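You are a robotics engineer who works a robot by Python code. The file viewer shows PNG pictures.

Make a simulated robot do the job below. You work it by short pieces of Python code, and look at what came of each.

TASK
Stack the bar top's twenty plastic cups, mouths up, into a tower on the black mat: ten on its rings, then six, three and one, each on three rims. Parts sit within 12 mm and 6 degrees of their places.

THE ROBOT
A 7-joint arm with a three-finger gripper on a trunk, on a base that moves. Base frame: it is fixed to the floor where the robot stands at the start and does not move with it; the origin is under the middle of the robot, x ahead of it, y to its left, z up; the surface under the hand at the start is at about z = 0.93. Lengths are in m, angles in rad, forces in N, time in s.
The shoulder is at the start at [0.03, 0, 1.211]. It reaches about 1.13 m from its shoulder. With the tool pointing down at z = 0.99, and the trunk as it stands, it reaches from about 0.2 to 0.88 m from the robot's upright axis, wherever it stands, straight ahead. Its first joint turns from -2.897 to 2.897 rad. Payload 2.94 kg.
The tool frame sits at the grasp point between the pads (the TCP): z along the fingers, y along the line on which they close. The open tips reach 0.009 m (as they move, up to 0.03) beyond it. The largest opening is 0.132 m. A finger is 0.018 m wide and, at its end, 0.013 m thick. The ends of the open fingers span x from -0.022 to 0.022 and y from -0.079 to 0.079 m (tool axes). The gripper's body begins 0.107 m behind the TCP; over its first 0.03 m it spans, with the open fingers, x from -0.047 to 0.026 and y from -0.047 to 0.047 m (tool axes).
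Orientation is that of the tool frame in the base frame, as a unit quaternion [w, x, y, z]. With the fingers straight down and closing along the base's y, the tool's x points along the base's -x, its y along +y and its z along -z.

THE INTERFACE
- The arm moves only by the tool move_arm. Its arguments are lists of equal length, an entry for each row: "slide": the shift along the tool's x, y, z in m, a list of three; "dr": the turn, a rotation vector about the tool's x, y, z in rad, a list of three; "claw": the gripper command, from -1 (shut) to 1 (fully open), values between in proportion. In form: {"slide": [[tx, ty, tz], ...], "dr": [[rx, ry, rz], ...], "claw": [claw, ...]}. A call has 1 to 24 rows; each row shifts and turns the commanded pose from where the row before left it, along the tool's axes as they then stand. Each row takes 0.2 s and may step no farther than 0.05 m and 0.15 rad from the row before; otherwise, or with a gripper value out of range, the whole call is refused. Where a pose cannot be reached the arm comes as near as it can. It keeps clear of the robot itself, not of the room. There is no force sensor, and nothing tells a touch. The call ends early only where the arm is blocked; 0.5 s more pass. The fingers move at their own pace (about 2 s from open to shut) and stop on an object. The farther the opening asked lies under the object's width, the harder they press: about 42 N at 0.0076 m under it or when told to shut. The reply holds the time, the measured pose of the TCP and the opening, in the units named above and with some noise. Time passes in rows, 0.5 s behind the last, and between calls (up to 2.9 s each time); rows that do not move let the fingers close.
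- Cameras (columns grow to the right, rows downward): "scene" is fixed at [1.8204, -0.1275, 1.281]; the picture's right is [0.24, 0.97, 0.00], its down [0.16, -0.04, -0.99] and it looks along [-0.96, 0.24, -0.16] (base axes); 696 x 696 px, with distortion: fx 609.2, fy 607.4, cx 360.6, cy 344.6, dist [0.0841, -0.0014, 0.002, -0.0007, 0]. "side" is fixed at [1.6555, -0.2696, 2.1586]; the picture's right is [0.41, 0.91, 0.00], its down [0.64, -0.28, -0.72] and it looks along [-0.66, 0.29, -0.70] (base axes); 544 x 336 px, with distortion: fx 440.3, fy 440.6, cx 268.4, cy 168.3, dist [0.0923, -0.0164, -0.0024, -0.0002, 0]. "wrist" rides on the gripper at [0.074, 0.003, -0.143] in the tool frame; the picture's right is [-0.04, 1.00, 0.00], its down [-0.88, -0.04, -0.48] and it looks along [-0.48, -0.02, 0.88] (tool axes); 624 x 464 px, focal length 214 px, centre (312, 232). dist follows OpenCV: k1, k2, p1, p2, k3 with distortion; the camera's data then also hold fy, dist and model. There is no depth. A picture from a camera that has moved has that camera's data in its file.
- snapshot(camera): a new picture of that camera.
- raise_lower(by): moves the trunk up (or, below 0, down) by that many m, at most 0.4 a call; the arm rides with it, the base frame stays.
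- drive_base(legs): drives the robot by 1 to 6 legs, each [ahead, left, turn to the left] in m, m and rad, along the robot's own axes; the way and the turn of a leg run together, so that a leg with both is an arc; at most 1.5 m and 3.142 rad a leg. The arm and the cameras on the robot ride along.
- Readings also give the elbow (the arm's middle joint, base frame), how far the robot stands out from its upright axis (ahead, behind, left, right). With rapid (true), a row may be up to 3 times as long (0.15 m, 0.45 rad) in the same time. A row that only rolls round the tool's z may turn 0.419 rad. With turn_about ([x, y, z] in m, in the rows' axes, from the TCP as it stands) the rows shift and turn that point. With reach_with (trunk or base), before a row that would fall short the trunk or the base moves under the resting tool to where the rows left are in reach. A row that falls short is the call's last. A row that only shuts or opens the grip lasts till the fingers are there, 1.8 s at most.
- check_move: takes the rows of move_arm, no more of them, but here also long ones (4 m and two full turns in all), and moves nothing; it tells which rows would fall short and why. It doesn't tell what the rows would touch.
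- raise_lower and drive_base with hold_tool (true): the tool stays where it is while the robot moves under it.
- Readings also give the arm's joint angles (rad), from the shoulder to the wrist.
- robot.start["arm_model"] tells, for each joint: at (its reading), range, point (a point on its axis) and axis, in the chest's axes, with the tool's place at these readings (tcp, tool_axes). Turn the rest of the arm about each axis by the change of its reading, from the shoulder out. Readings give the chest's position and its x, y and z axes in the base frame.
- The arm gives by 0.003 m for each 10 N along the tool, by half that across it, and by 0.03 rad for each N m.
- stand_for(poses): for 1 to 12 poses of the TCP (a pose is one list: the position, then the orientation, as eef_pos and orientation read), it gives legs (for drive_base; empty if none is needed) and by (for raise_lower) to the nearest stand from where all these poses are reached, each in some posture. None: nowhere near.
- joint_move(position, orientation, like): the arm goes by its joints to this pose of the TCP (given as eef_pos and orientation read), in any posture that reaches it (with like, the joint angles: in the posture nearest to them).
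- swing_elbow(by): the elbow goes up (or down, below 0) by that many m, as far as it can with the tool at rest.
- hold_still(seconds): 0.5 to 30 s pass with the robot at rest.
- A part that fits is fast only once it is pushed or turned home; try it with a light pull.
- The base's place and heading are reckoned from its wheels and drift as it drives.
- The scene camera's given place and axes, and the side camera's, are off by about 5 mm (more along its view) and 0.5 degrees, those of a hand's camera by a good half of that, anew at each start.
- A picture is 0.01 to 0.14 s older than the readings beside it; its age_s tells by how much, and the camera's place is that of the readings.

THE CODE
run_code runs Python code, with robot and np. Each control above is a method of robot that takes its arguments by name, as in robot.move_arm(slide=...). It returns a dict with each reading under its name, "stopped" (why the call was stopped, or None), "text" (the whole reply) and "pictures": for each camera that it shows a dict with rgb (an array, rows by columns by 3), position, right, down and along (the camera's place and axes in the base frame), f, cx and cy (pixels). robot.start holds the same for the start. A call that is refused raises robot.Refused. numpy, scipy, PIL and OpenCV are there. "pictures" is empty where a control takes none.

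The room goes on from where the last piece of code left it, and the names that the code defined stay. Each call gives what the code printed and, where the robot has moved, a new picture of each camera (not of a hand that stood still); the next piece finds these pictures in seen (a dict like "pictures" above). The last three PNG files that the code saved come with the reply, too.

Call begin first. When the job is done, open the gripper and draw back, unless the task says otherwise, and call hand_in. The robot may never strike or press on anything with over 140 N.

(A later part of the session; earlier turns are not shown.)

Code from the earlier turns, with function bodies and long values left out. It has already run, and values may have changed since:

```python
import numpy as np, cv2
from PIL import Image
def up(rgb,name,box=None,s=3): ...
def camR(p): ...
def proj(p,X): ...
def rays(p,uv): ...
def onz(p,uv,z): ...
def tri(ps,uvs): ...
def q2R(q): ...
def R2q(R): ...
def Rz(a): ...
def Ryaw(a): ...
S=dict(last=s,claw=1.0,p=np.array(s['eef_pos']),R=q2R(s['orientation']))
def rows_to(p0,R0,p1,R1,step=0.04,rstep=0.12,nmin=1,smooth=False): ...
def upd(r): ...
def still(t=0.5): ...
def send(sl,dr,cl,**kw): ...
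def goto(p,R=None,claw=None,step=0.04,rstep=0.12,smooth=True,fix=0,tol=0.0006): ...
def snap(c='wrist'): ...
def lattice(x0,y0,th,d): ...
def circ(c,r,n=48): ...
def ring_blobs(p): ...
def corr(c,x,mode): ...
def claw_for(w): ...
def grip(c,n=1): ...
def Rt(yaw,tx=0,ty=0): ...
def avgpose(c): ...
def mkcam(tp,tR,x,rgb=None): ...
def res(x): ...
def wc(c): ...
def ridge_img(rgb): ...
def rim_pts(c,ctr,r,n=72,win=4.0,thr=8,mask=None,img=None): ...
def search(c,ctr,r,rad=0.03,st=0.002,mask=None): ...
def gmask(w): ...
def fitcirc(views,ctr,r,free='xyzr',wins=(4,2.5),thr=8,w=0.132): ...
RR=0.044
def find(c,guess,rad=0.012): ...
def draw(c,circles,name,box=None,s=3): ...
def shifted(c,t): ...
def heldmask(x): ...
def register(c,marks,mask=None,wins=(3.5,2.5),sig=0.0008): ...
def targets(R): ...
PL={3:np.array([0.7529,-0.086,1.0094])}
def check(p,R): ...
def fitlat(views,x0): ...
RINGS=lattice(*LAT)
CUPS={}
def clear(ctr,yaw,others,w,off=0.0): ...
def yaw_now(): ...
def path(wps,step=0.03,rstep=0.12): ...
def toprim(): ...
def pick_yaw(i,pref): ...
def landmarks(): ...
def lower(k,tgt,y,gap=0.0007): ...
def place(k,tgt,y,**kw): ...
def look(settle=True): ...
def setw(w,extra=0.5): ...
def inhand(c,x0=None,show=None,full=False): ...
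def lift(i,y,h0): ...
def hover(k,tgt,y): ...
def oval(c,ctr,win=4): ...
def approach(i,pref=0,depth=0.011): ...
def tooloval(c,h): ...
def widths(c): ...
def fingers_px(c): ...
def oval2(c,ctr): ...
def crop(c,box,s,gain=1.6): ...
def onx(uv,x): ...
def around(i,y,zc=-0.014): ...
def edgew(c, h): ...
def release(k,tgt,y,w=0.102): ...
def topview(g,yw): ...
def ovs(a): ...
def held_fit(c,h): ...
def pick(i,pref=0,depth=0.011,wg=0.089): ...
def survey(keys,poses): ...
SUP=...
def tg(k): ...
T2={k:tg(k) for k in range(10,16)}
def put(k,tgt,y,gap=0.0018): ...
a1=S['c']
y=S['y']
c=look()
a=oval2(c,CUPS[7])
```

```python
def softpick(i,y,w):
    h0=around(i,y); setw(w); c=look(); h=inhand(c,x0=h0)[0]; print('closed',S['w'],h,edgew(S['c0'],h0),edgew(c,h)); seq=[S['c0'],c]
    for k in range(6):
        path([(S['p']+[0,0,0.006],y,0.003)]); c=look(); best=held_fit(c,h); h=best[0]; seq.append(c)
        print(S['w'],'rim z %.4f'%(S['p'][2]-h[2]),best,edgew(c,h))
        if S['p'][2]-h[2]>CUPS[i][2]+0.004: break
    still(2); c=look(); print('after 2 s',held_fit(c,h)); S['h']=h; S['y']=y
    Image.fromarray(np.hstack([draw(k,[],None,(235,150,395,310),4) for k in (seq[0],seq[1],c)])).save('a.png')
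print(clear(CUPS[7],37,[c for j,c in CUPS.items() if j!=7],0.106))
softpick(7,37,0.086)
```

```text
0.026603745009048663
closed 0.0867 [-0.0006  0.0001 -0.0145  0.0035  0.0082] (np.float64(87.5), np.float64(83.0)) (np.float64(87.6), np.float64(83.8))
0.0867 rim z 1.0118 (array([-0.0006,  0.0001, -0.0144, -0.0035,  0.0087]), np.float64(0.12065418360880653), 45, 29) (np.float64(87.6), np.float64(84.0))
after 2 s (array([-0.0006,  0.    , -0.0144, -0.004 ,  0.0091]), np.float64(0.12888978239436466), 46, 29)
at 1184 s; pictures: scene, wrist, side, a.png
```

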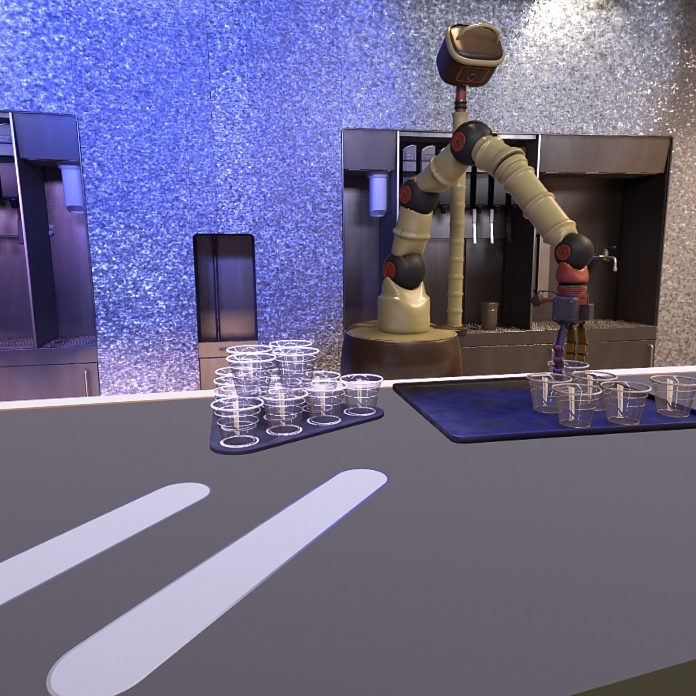

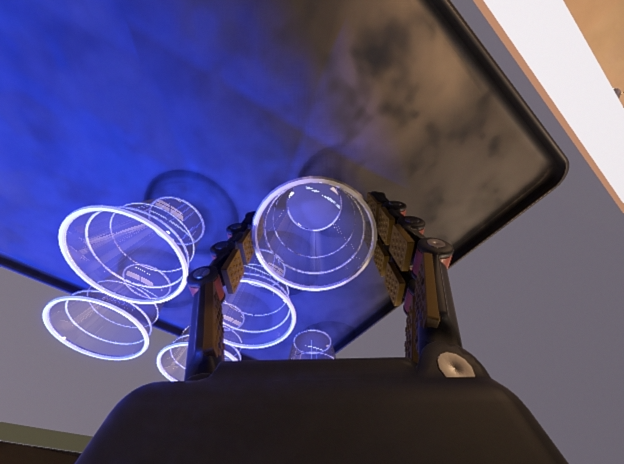

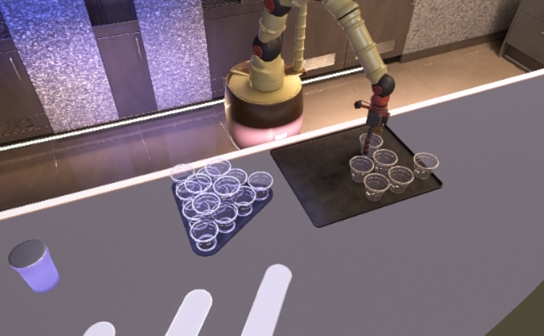

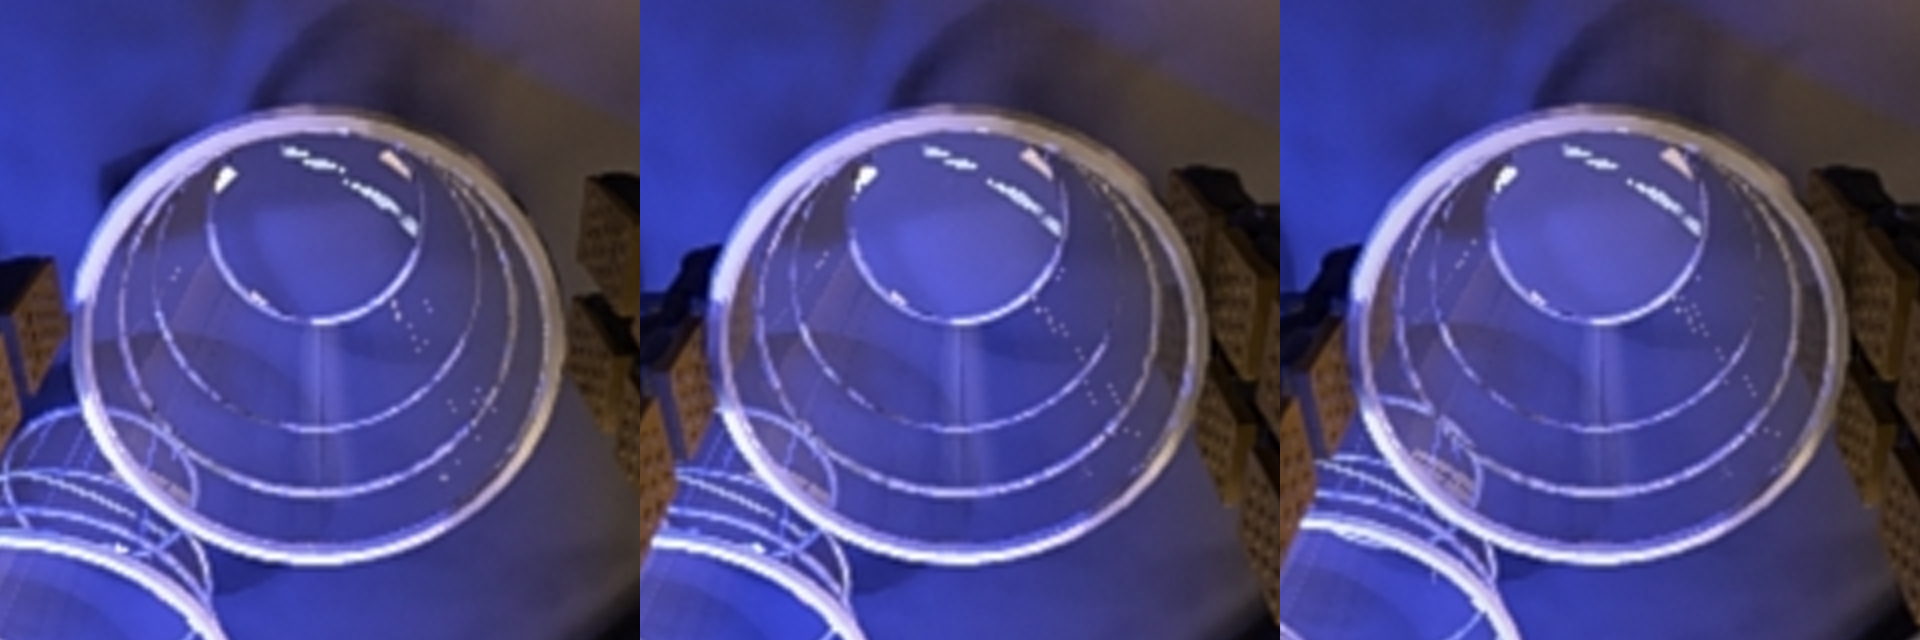

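```python
h=S['h']; path([(S['p']+[0,0,0.10],37,0.02)]); c=look(); h1=inhand(c,x0=h); print(h1); assert abs(h1[0][2]-h[2])<0.002 and h1[2]>35
S['h']=h1[0]; del CUPS[7]
print('gaps',[round(np.linalg.norm(T2[10]-PL[j])*1000,1) for j in (11,13)])
put(10,T2[10],36,gap=0.0012)
a1=S['c']
T2[15]=tg(15)+[0,0.0005,0]
print('gaps',[round(np.linalg.norm(T2[15]-PL[j])*1000,1) for j in (13,14)])
pick(10,-60); put(15,T2[15],-84,gap=0.0012)
Image.fromarray(np.hstack([draw(k,[circ(PL[j],RR) for j in PL if j>=10],None,(160,40,480,340),3) for k in (a1,S['c'])])).save('a.png')
```

```text
(array([-0.0009,  0.0001, -0.0144,  0.0038,  0.0116]), np.float64(0.15951935763940106), 45, 29)
gaps [np.float64(96.6), np.float64(98.6)]
 hover 10 h [-0.0008  0.     -0.0138 -0.0043 -0.0014] spread [0.0004 0.0002 0.0008 0.0106 0.0085] reg [-0.0004  0.0005  0.0001] 8 0.37 rim off [-0.0001  0.0002  0.0301]
 down 10 rim off [ 0.     -0.0005  0.0023] 8 rot [-0.0045 -0.0018  0.0017]
 placed 10 [ 0.5119 -0.0497  1.082 ] off [-1.1526  0.7466] score 22.7 0.44 69 | dmax 88.1 dmin 84.9 long axis   34 n 72 e 0.11 t 1210.1
 on release (mm): [-0.2  0.2  2.7] tilt [0.0085 0.0053] pushed up 0.5
gaps [np.float64(98.9), np.float64(97.2)]
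Traceback (most recent call last):
  File "code53", line 9, in <module>
    pick(10,-60); put(15,T2[15],-84,gap=0.0012)
    ~~~~^^^^^^^^
  File "code44", line 8, in pick
    assert e<0.5 and a>30 and abs(h[2]-h0[2])<0.003,('not held',w,h0,h,e,a)
           ^^^^^^^^^^^^^^^^^^^^^^^^^^^^^^^^^^^^^^^^
AssertionError: ('not held', 0.09, array([ 0.0002, -0.    ,  0.012 , -0.0165,  0.0083]), array([-0.0006, -0.0007,  0.0173, -0.006 ,  0.0082]), np.float64(0.14547844559673756), 49)
at 1226 s; pictures: scene, wrist, side
```

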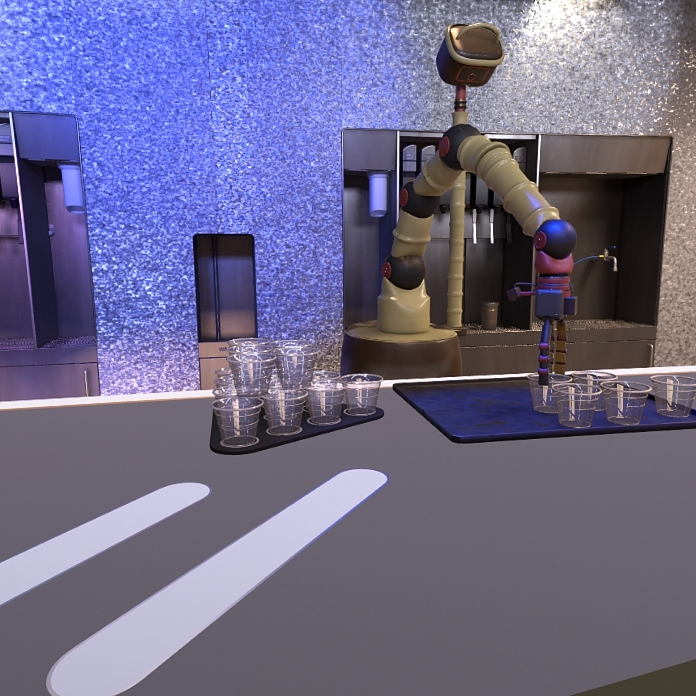

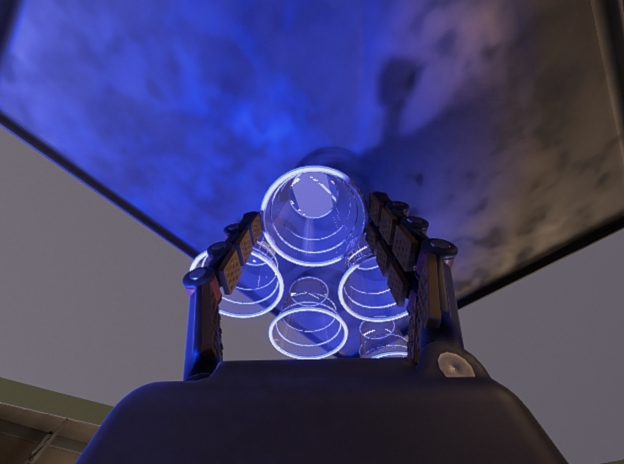

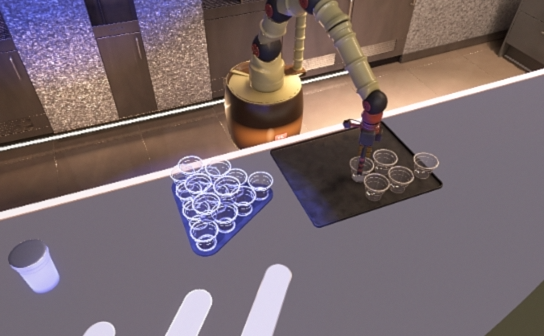

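```python
y=S['y']; setw(0.106)
path([(np.r_[S['p'][:2],CUPS[10][2]+0.075],y,0.012)])
topview(CUPS[10],y); c=look(); a=oval2(c,CUPS[10]); print(y,ovs(a),a[:2],CUPS[10])
d=np.hypot(a[3],a[4])*4
print('clear',clear(CUPS[10],y,[c for j,c in CUPS.items() if j!=10],0.106))
assert d<0.006
softpick(10,y,0.0908-d)
```

```text
48.0 d 87.5 diff 1.5 axis 55 [0.6923 0.564 ] [0.6924 0.563  1.0057]
clear 0.011841789509099185
closed 0.0891 [-0.0008  0.0002 -0.0131 -0.0051  0.0037] (np.float64(87.9), np.float64(86.5)) (np.float64(87.8), np.float64(84.5))
0.0891 rim z 1.0071 (array([-0.0003, -0.0001, -0.0075, -0.0031,  0.0111]), np.float64(0.11200101589817134), 44, 21) (np.float64(87.4), np.float64(84.7))
0.0891 rim z 1.0088 (array([-0.0003,  0.0009, -0.0032, -0.0677,  0.005 ]), np.float64(0.07808982242436119), 46, 18) (np.float64(87.8), np.float64(84.2))
0.0891 rim z 1.0094 (array([ 0.0001,  0.0007,  0.0009, -0.1568,  0.0043]), np.float64(0.10249860343006234), 47, 21) (np.float64(87.8), np.float64(83.4))
0.0891 rim z 1.0138 (array([ 0.0013,  0.0001,  0.0023, -0.0077, -0.03  ]), np.float64(0.28987237950633127), 34, 7) (np.float64(88.6), np.float64(87.2))
after 2 s (array([ 0.0012, -0.0002,  0.0023, -0.0136, -0.0318]), np.float64(0.32797868905101724), 34, 8)
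at 1250 s; pictures: scene, wrist, side, a.png
```

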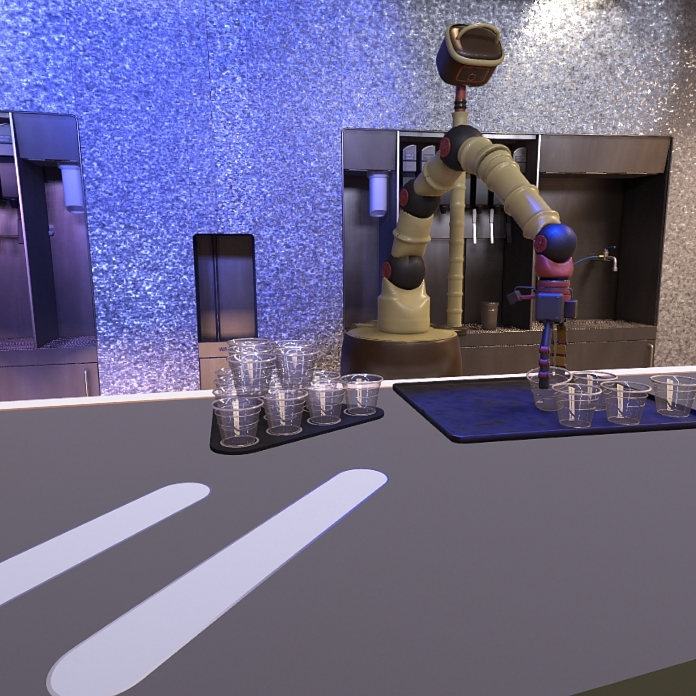

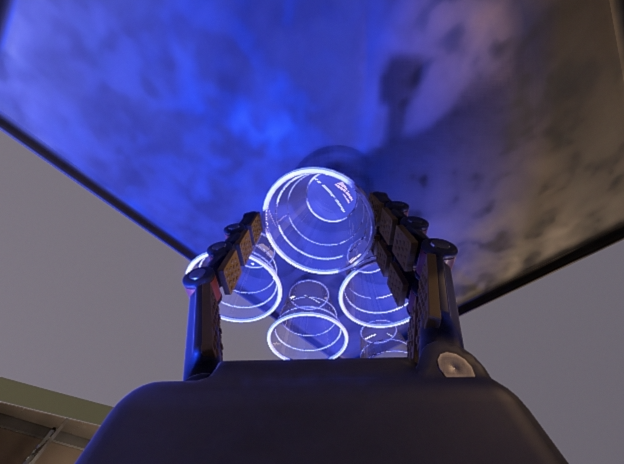

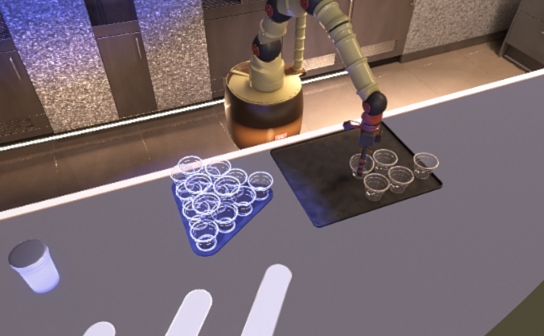

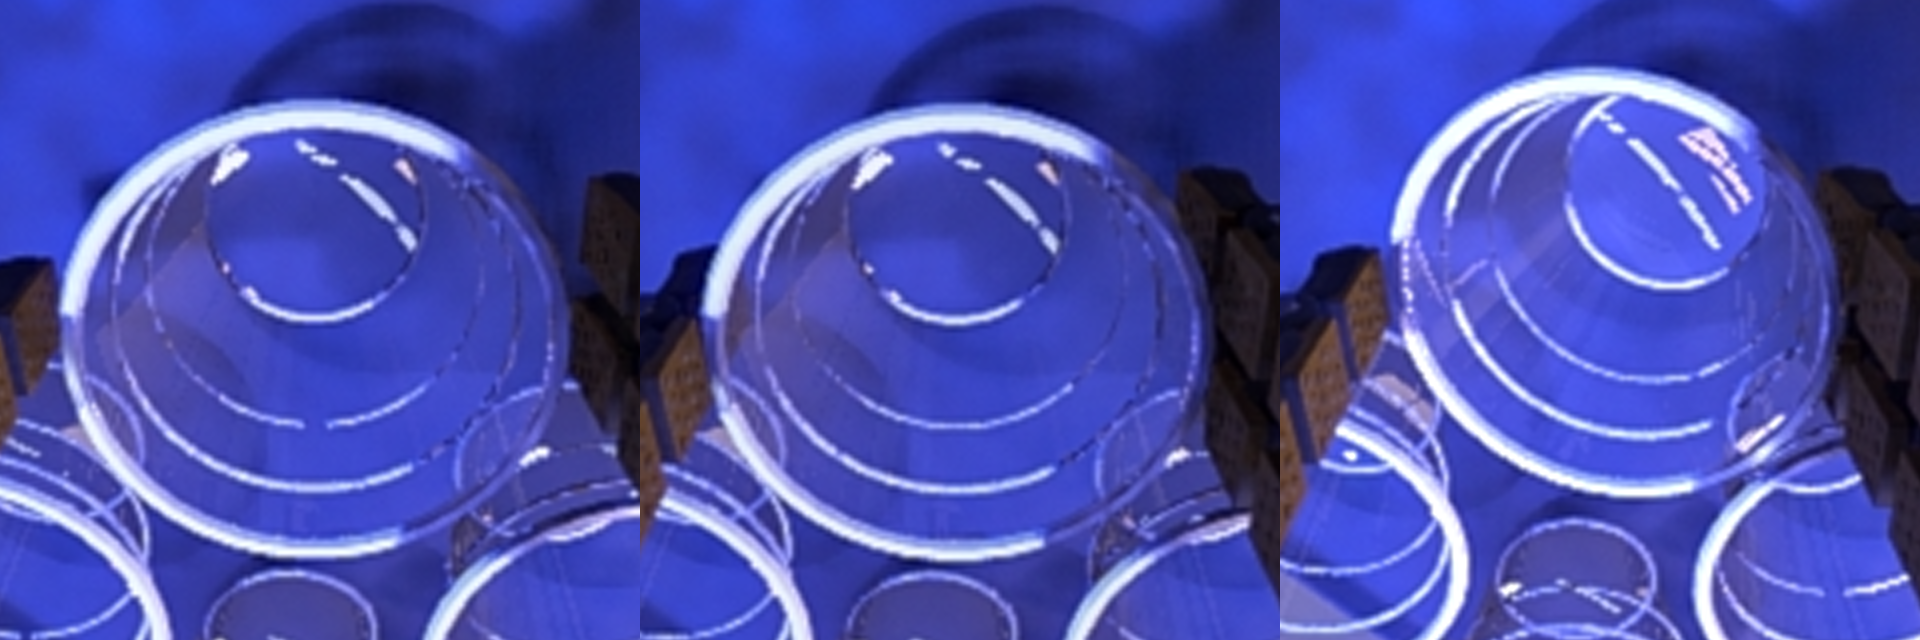

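```python
y=48; h=np.array([0.0003,0.0007,0.002,-0.22,0.004]); seq=[]
for k in range(4):
    path([(S['p']-[0,0,0.005],y,0.002)]); c=look(); seq.append(c)
    best=min((inhand(c,x0=np.r_[0,0.0005,1.0057-S['p'][2]+dz,tl,0]*[1,1,-1,1,1]) for dz,tl in ((0,0),(0.002,-0.07),(0.004,-0.15),(0.006,-0.2))),key=lambda a:a[1]+(a[2]<35)+(a[3]<12))
    print(S['w'],S['p'],best)
Image.fromarray(np.hstack([draw(k,[],None,(235,150,395,310),3) for k in seq])).save('a.png')
```

```text
0.0891 [0.6916 0.5635 1.0111] (array([ 0.0017,  0.0045,  0.001 , -0.1844, -0.0042]), np.float64(0.08251412809236192), 48, 18)
0.0891 [0.6922 0.5634 1.0067] (array([ 0.0029,  0.0049, -0.0029, -0.1065, -0.0134]), np.float64(0.07892695953579804), 44, 17)
0.0893 [0.6922 0.5637 1.0016] (array([ 0.0025,  0.0048, -0.0056, -0.0408,  0.0051]), np.float64(0.11219771527305397), 44, 21)
0.0893 [0.6926 0.5636 0.9966] (array([ 0.0019,  0.0041, -0.0083,  0.0009,  0.0025]), np.float64(0.10368073451368087), 45, 16)
at 1258 s; pictures: scene, wrist, side, a.png
```

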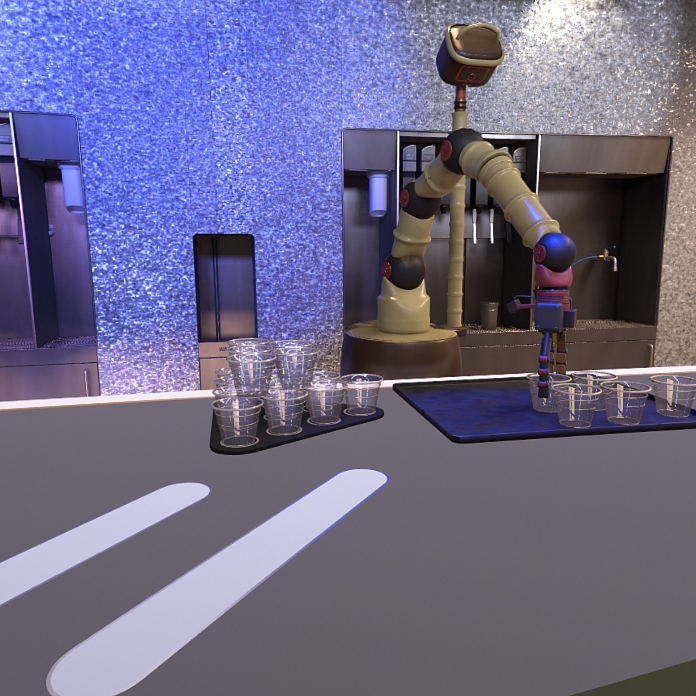

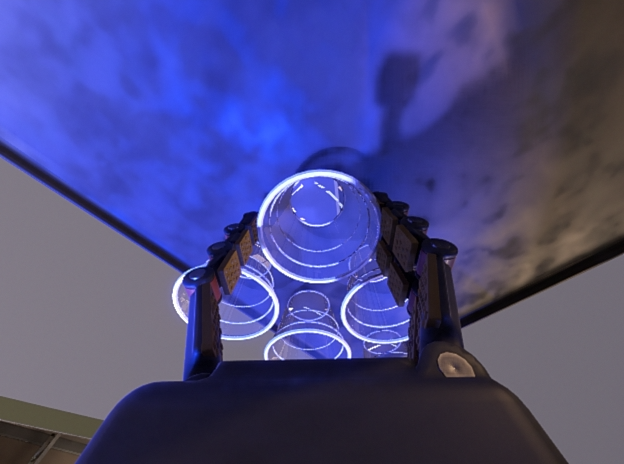

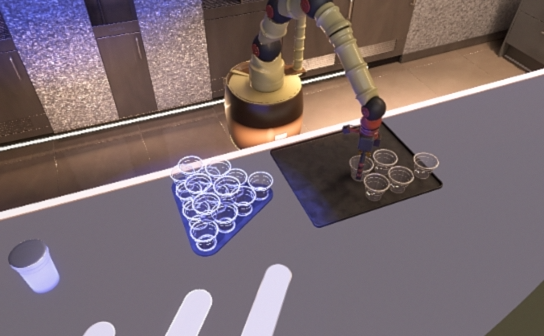

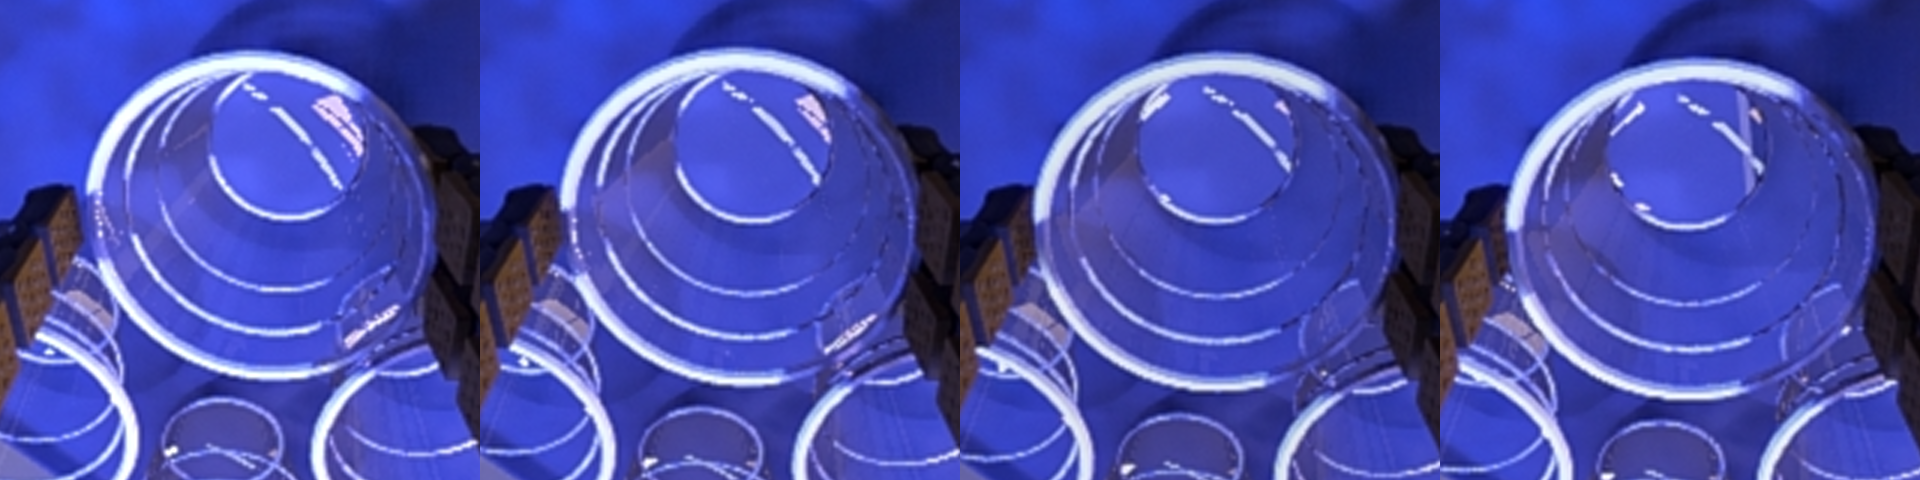

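```python
setw(0.112); c=look(); h=inhand(c,x0=[0.002,0.004,-0.008,0,0]); print(S['w'],h)
assert np.abs(h[0][3:]).max()<0.04 and abs(h[0][1])<0.007
path([(S['p']+S['R']@np.r_[h[0][:2],0],48),(np.r_[(S['p']+S['R']@np.r_[h[0][:2],0])[:2],CUPS[10][2]+0.075],48,0.01)])
c=look(); g=find(c,CUPS[10])[0]; CUPS[10]=g
topview(g,48); c=look(); a=oval2(c,g); print(ovs(a),a[:2]); CUPS[10][:2]=a[:2]
for j in (11,14,15): print(j,((find(c,CUPS[j],rad=0.006)[0]-CUPS[j])*1000).round(1))
d=np.hypot(a[3],a[4])*4; wg=min(0.089,0.0918-d+0.0004); print(wg)
pick(10,48,wg=wg)
```

```text
0.1115 (array([ 0.0022,  0.0032, -0.01  , -0.0134,  0.0079]), np.float64(0.17953132506323688), 65, 19)
d 87.2 diff 0.9 axis 49 [0.688  0.5645]
11 [-0.  -0.4  0. ]
14 [ 0.4 -0.   0. ]
15 [-0.4 -1.   0. ]
0.089
pick 10 yaw 48 w 0.0894 0.0892 before [-0.0005 -0.0006  0.0128 -0.005   0.0052] by height 0.0129 held [-0.      0.0009  0.0122 -0.0204  0.0089] 0.23 47 21 oval 0.1
at 1277 s; pictures: scene, wrist, side
```

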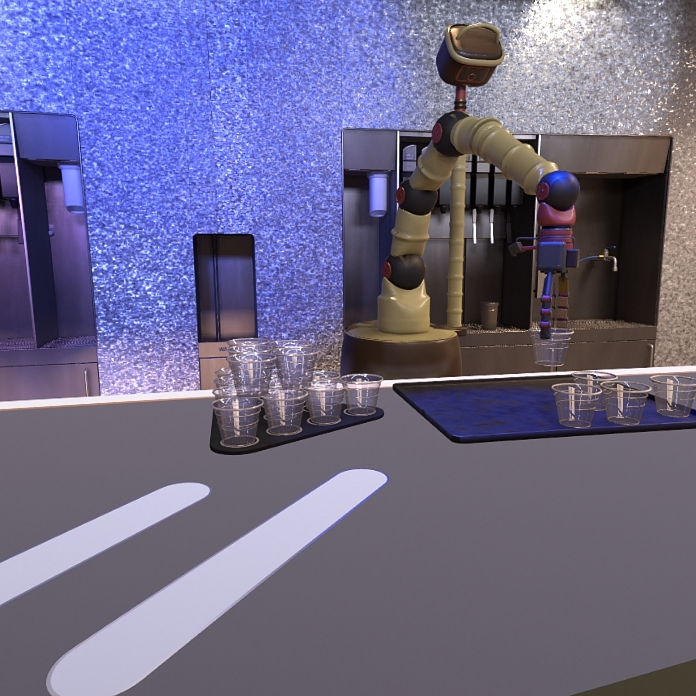

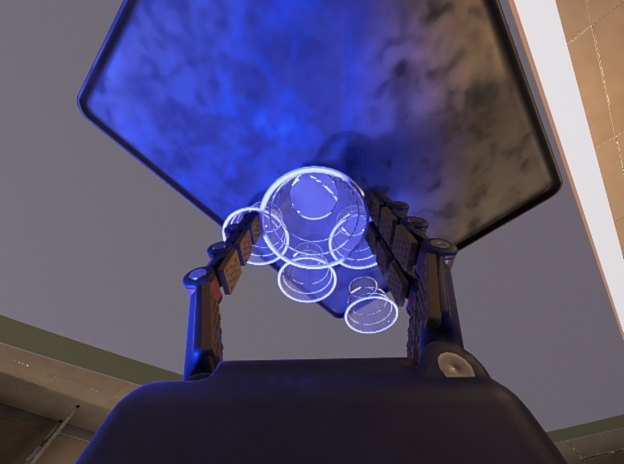

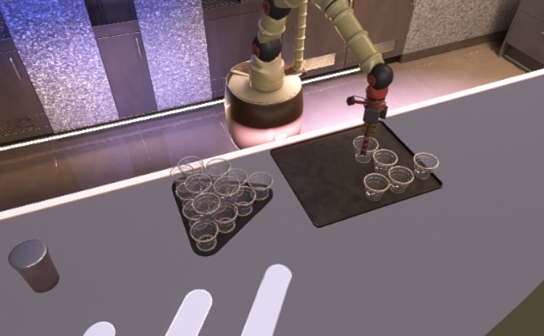

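```python
def noslip(t=2.5):
    a=inhand(look(),x0=S['h']); still(t); b=inhand(look(),x0=S['h']); print(' slip check (mm)',((b[0]-a[0])[:3]*1000).round(1),b[2]); assert abs(b[0][2]-a[0][2])<0.0012 and b[2]>35
noslip()
put(15,T2[15],-84,gap=0.0012)
setw(0.132)
o,W=survey(range(10,16),[((0.62,0.08,1.20),-60),((0.60,-0.05,1.20),-90),((0.57,-0.03,1.20),0),((0.66,0.06,1.20),0),((0.70,-0.02,1.20),0),((0.60,0.05,1.20),70)])
print({k:(np.linalg.norm(o[k][:2]-np.mean([RINGS[j] for j in SUP[k]],0))*1000).round(1) for k in o})
_=draw(W[3],[circ(p,RR) for p in o.values()],'a.png',(120,0,500,330),4)
```

```text
slip check (mm) [0. 0. 0.] 51
 hover 15 h [0.0004 0.001  0.0134 0.008  0.0046] spread [0.001  0.0008 0.0023 0.0085 0.0097] reg [ 0.0003 -0.0003 -0.0006] 11 0.27 rim off [0.0003 0.0001 0.0294]
 down 15 rim off [-0.0005  0.0003  0.0011] 10 rot [-0.0036  0.0019  0.0036]
 placed 15 [0.616  0.1182 1.082 ] off [-0.1822  0.2411] score 23.5 0.35 70 | dmax 87.6 dmin 86.5 long axis  -90 n 69 e 0.14 t 1300.9
 on release (mm): [0.4 0.1 1.8] tilt [ 0.004  -0.0028] pushed up -0.2
10 [ 0.513  -0.0513  1.0794] moved [ 1.  -1.6 -2.6] 0.57 [69, 71, 47, 58]
11 [ 0.6102 -0.0535  1.082 ] moved [ 0.6 -0.2  0. ] 0.23 [72, 72, 72, 72, 71, 71]
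12 [ 0.7078 -0.0569  1.0821] moved [ 0.9 -0.1  0.1] 0.29 [72, 57, 72, 54, 72, 72]
13 [0.5637 0.0343 1.0816] moved [ 0.4 -0.2 -0.4] 0.23 [70, 71, 72, 70, 51, 72]
14 [0.6611 0.0313 1.082 ] moved [ 0.2 -0.4 -0. ] 0.33 [72, 72, 71, 72, 72, 72]
15 [0.6159 0.1184 1.0811] moved [-0.1  0.2 -0.9] 0.38 [72, 70, 67, 66]
{10: np.float64(3.0), 11: np.float64(1.5), 12: np.float64(2.2), 13: np.float64(2.9), 14: np.float64(2.1), 15: np.float64(4.9)}
at 1322 s; pictures: scene, wrist, side, a.png
```

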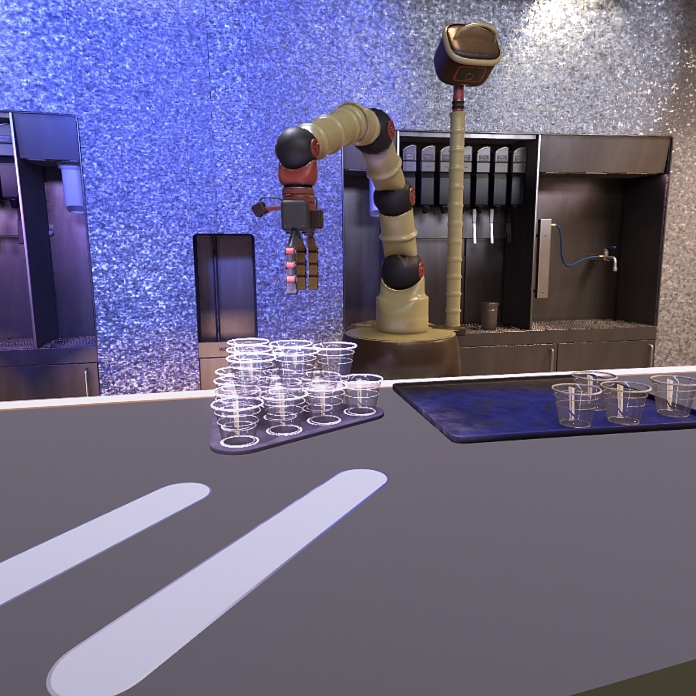

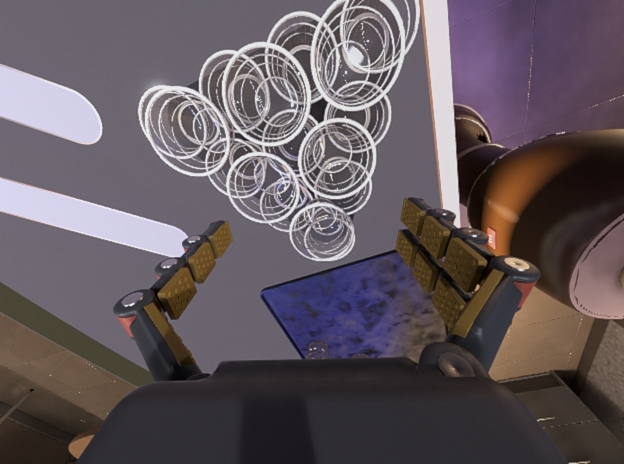

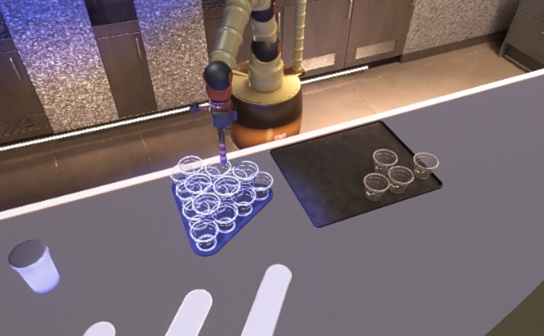

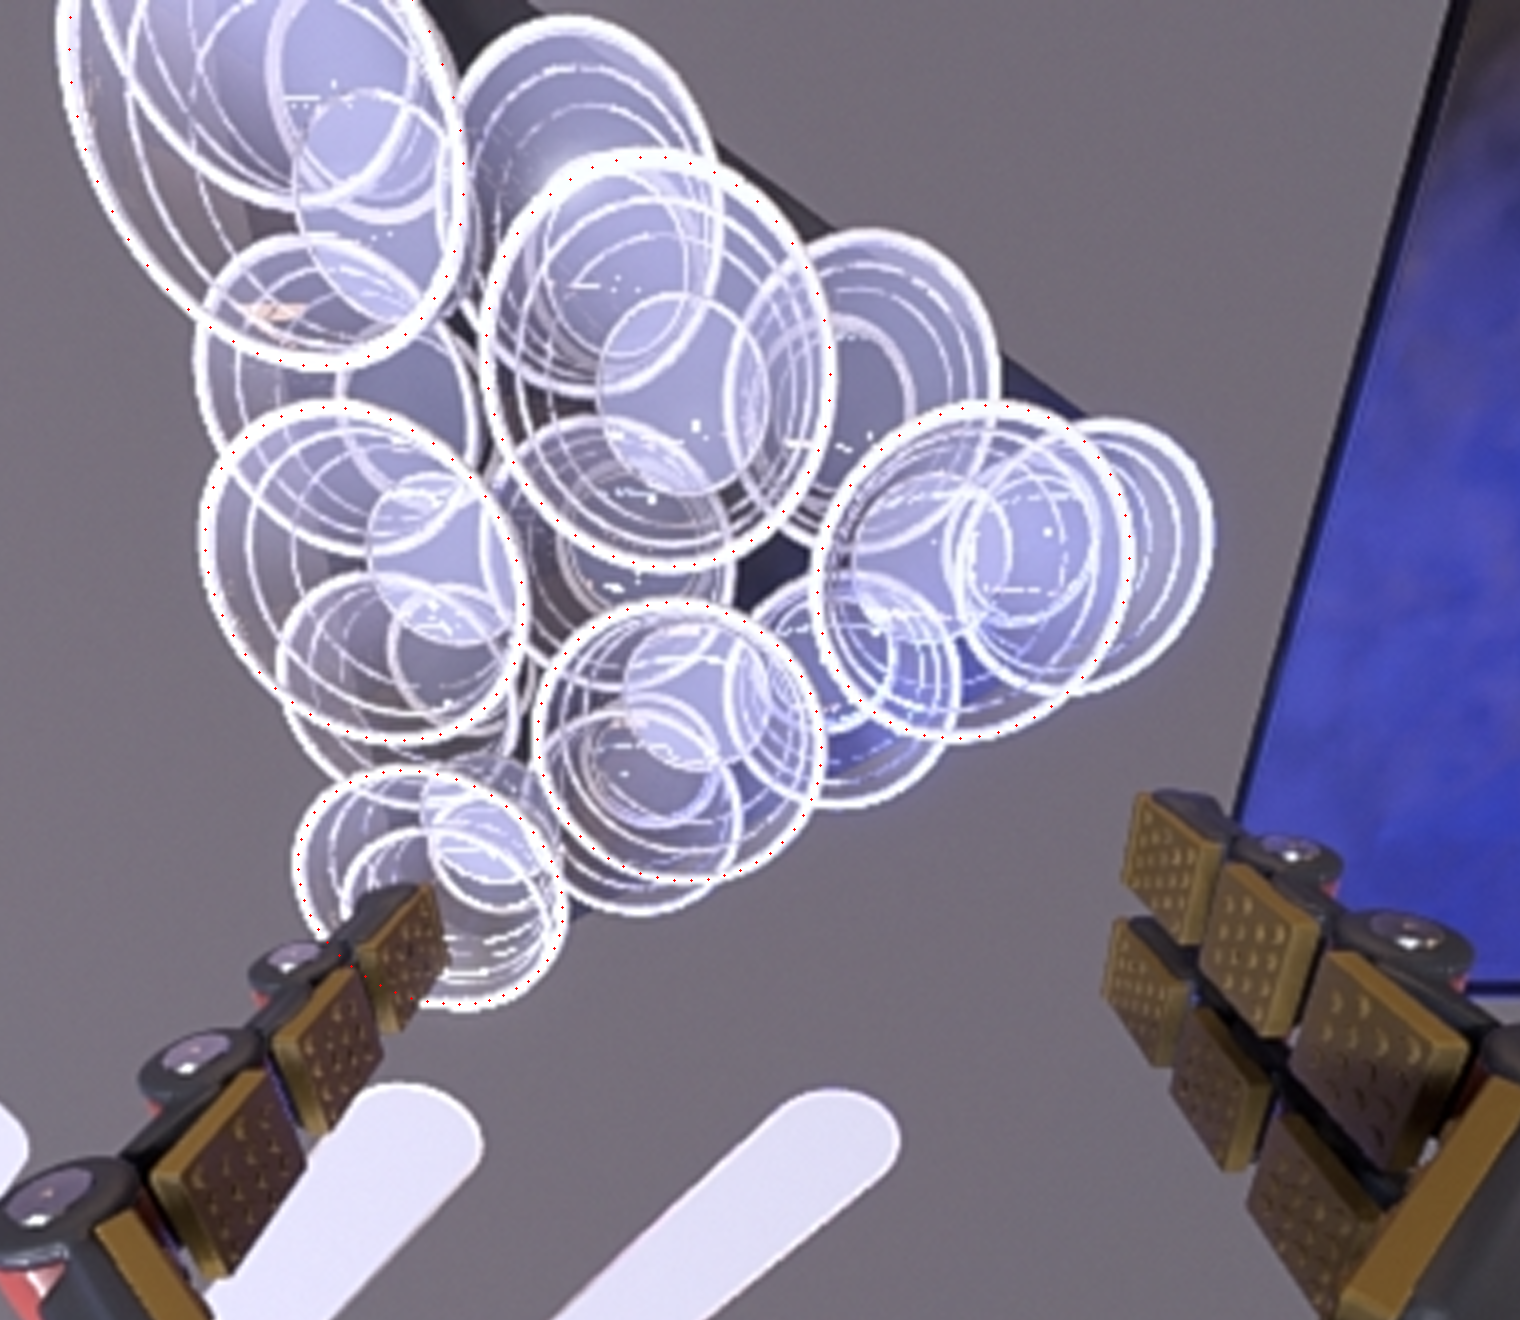

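```python
for k in range(10,16): PL[k]=np.r_[(PL[k][:2]+o[k][:2])/2,1.082]
def pick2(i,pref):
    wg=0.089
    for tr in range(3):
        try:
            pick(i,pref,wg=wg); noslip(1.5); return
        except AssertionError as ex:
            a=ex.args[0] if ex.args else None
            if not(isinstance(a,tuple) and a[0]=='not held' and np.abs(a[3][3:]).max()<0.04): raise
            y=S['y']; pref=y; setw(0.106); path([(np.r_[S['p'][:2],CUPS[i][2]+0.075],y,0.012)])
            topview(CUPS[i],y); v=oval2(look(),CUPS[i]); d=np.hypot(v[3],v[4])*4; print('cup',i,'stayed behind;',ovs(v))
            assert d<0.0055; CUPS[i][:2]=v[:2]; wg=min(0.089,0.0918-d+0.0005)
    raise RuntimeError('no hold')
T3={k:tg(k) for k in (16,17,18)}; print(T3,[round(np.linalg.norm(T3[a]-T3[b])*1000,1) for a,b in ((16,17),(16,18),(17,18))])
pick2(11,0); put(17,T3[17],0,gap=0.001)
_=draw(S['c'],[circ(PL[j],RR) for j in PL if j>=10],'a.png',(160,20,480,320),4)
```

```text
{16: array([ 0.562 , -0.0232,  1.154 ]), 17: array([ 0.6594, -0.0262,  1.154 ]), 18: array([0.6135, 0.0614, 1.154 ])} [np.float64(97.5), np.float64(99.0), np.float64(98.9)]
pick 11 yaw 0 w 0.0896 0.0896 before [ 0.0013  0.0002  0.0084  0.0141 -0.0046] by height 0.0097 held [0.0008 0.0011 0.0086 0.014  0.005 ] 0.28 49 27 oval 0.4
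 slip check (mm) [-0.  -0.   0.1] 49
 hover 17 h [ 0.0002 -0.0002  0.0087 -0.0041  0.0075] spread [0.0002 0.0001 0.0003 0.0031 0.0021] reg [-0.0003 -0.     -0.0002] 13 0.29 rim off [ 0.0002 -0.0007  0.0303]
 down 17 rim off [0.0004 0.0007 0.0006] 13 rot [ 0.0014  0.0053 -0.004 ]
 placed 17 [ 0.6595 -0.0255  1.154 ] off [0.0831 0.7404] score 22.3 0.35 71 | dmax 87.6 dmin 87.1 long axis    7 n 71 e 0.17 t 1362.1
 on release (mm): [ 0.3 -0.2 -0.2] tilt [-0.005  -0.0032] pushed up -0.1
at 1362 s; pictures: scene, wrist, side, a.png
```

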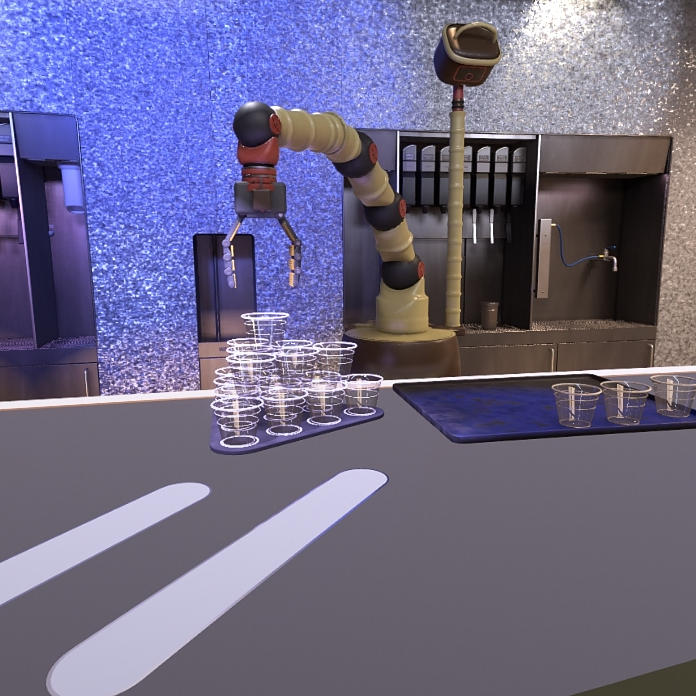

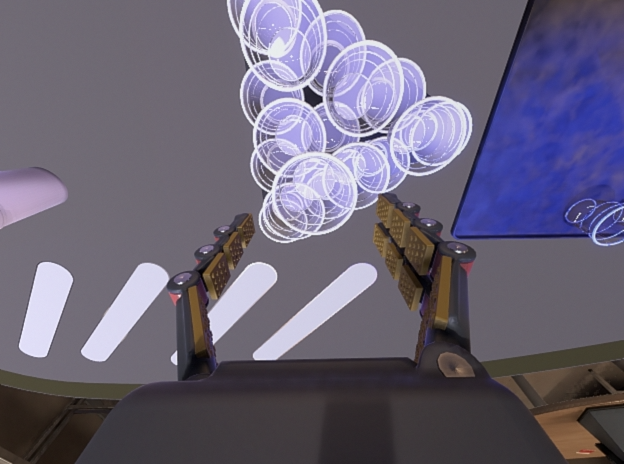

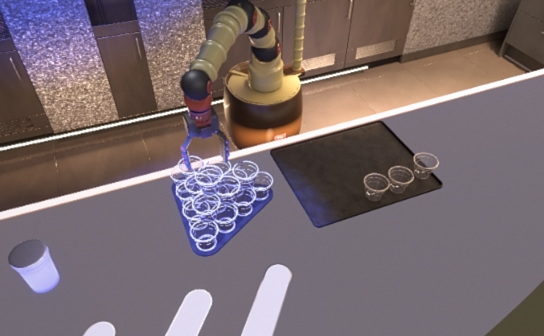

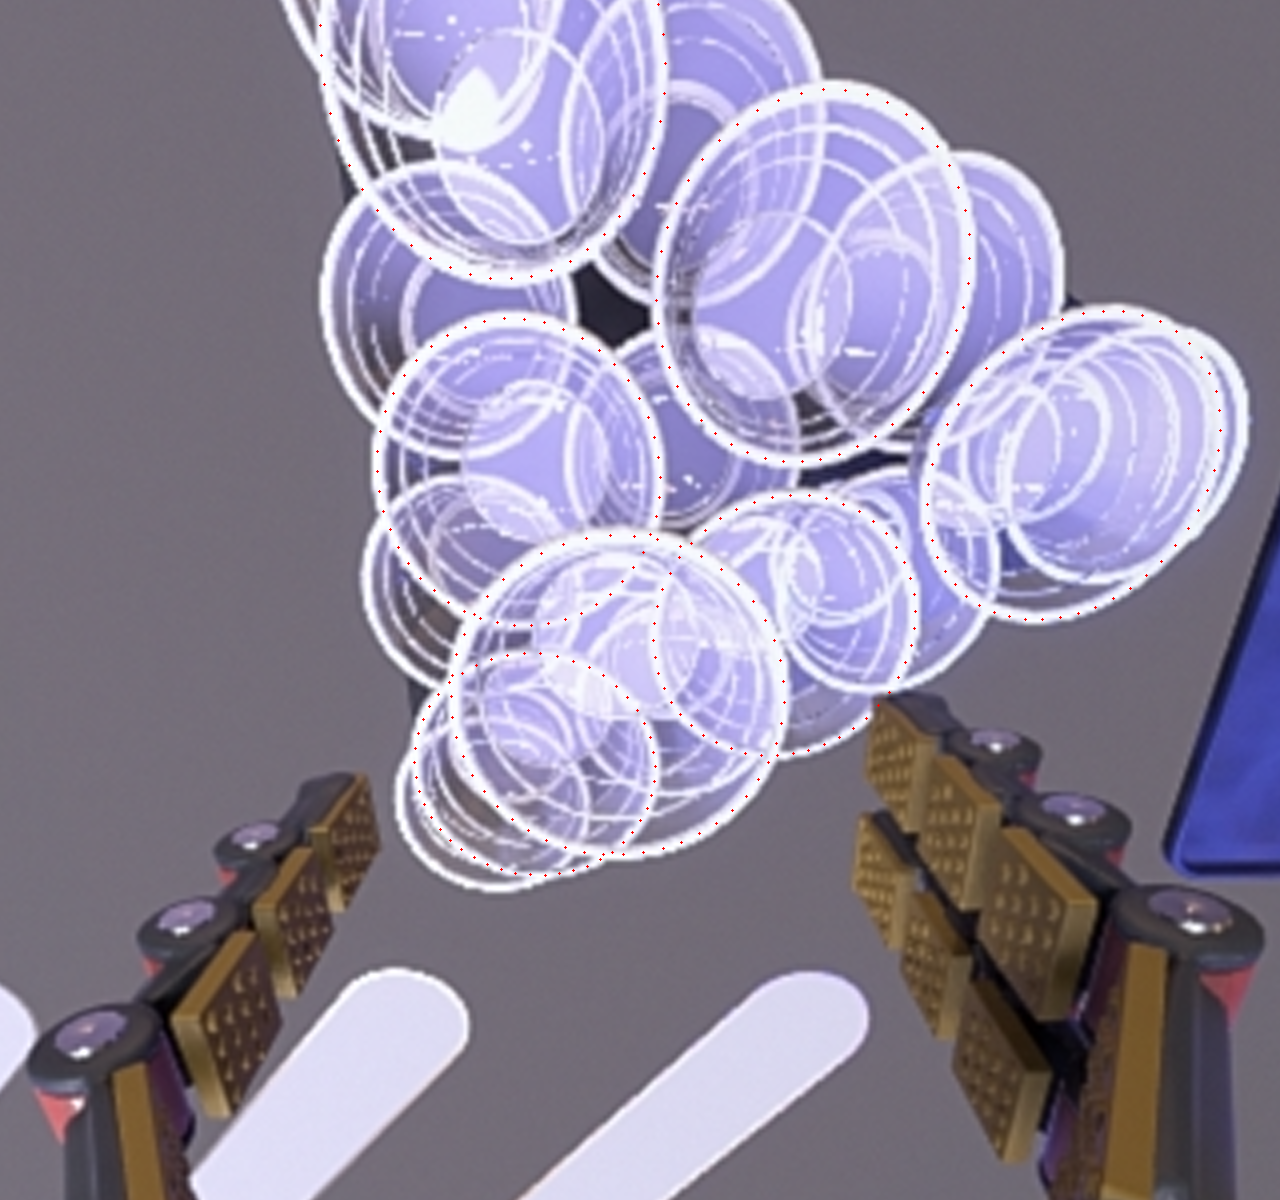

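```python
pick2(14,0); put(16,T3[16],0,gap=0.0012)
a1=S['c']
pick2(15,-60); put(18,T3[18]+[0,-0.0007,0],-84,gap=0.0012)
Image.fromarray(np.hstack([draw(k,[circ(PL[j],RR) for j in PL if j>=10],None,(160,40,480,340),3) for k in (a1,S['c'])])).save('a.png')
```

```text
pick 14 yaw 50 w 0.0897 0.0897 before [-0.0003 -0.0011  0.0111 -0.0117  0.0046] by height 0.0115 held [ 0.0001  0.      0.0113 -0.0115 -0.0007] 0.09 48 13 oval 0.8
 slip check (mm) [ 0.   0.1 -0. ] 51
 hover 16 h [ 0.0003 -0.0003  0.0101 -0.001   0.0103] spread [0.0002 0.0002 0.0009 0.0026 0.0036] reg [0.0004 0.0004 0.0011] 5 0.25 rim off [0.0004 0.0015 0.031 ]
 down 16 rim off [ 0.0006 -0.0001  0.0019] 5 rot [-0.0013  0.0033 -0.0068]
 placed 16 [ 0.5624 -0.0227  1.154 ] off [0.4204 0.4635] score 22.6 0.18 69 | dmax 87.9 dmin 87.6 long axis   -5 n 69 e 0.11 t 1402.8
 on release (mm): [0.2 0.1 0.3] tilt [0.0001 0.0024] pushed up -0.6
cup 15 stayed behind; d 87.2 diff 2.6 axis -59
pick 15 yaw -60 w 0.0892 0.0892 before [-0.0003 -0.0007  0.0116  0.0033 -0.0124] by height 0.0136 held [0.0007 0.0005 0.0081 0.0004 0.0284] 0.19 49 30 oval 1.9
 slip check (mm) [ 0. -0. -0.] 49
 hover 18 h [-0.0013  0.0013  0.011   0.0033  0.0095] spread [0.002  0.0015 0.0017 0.0178 0.0045] reg [-0.0002  0.001   0.0002] 4 0.27 rim off [0.0002 0.0006 0.0293]
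 down 18 rim off [-0.0004 -0.0001  0.0013] 6 rot [-0.0007 -0.0021 -0.0003]
 placed 18 [0.6123 0.0599 1.154 ] off [-1.1874 -0.8122] score 19.2 0.36 59 | dmax 88.5 dmin 86.3 long axis   83 n 62 e 0.15 t 1461.5
 on release (mm): [ 0.2  0.7 -0.6] tilt [0.0033 0.0033] pushed up -1.5
at 1462 s; pictures: scene, wrist, side, a.png
```

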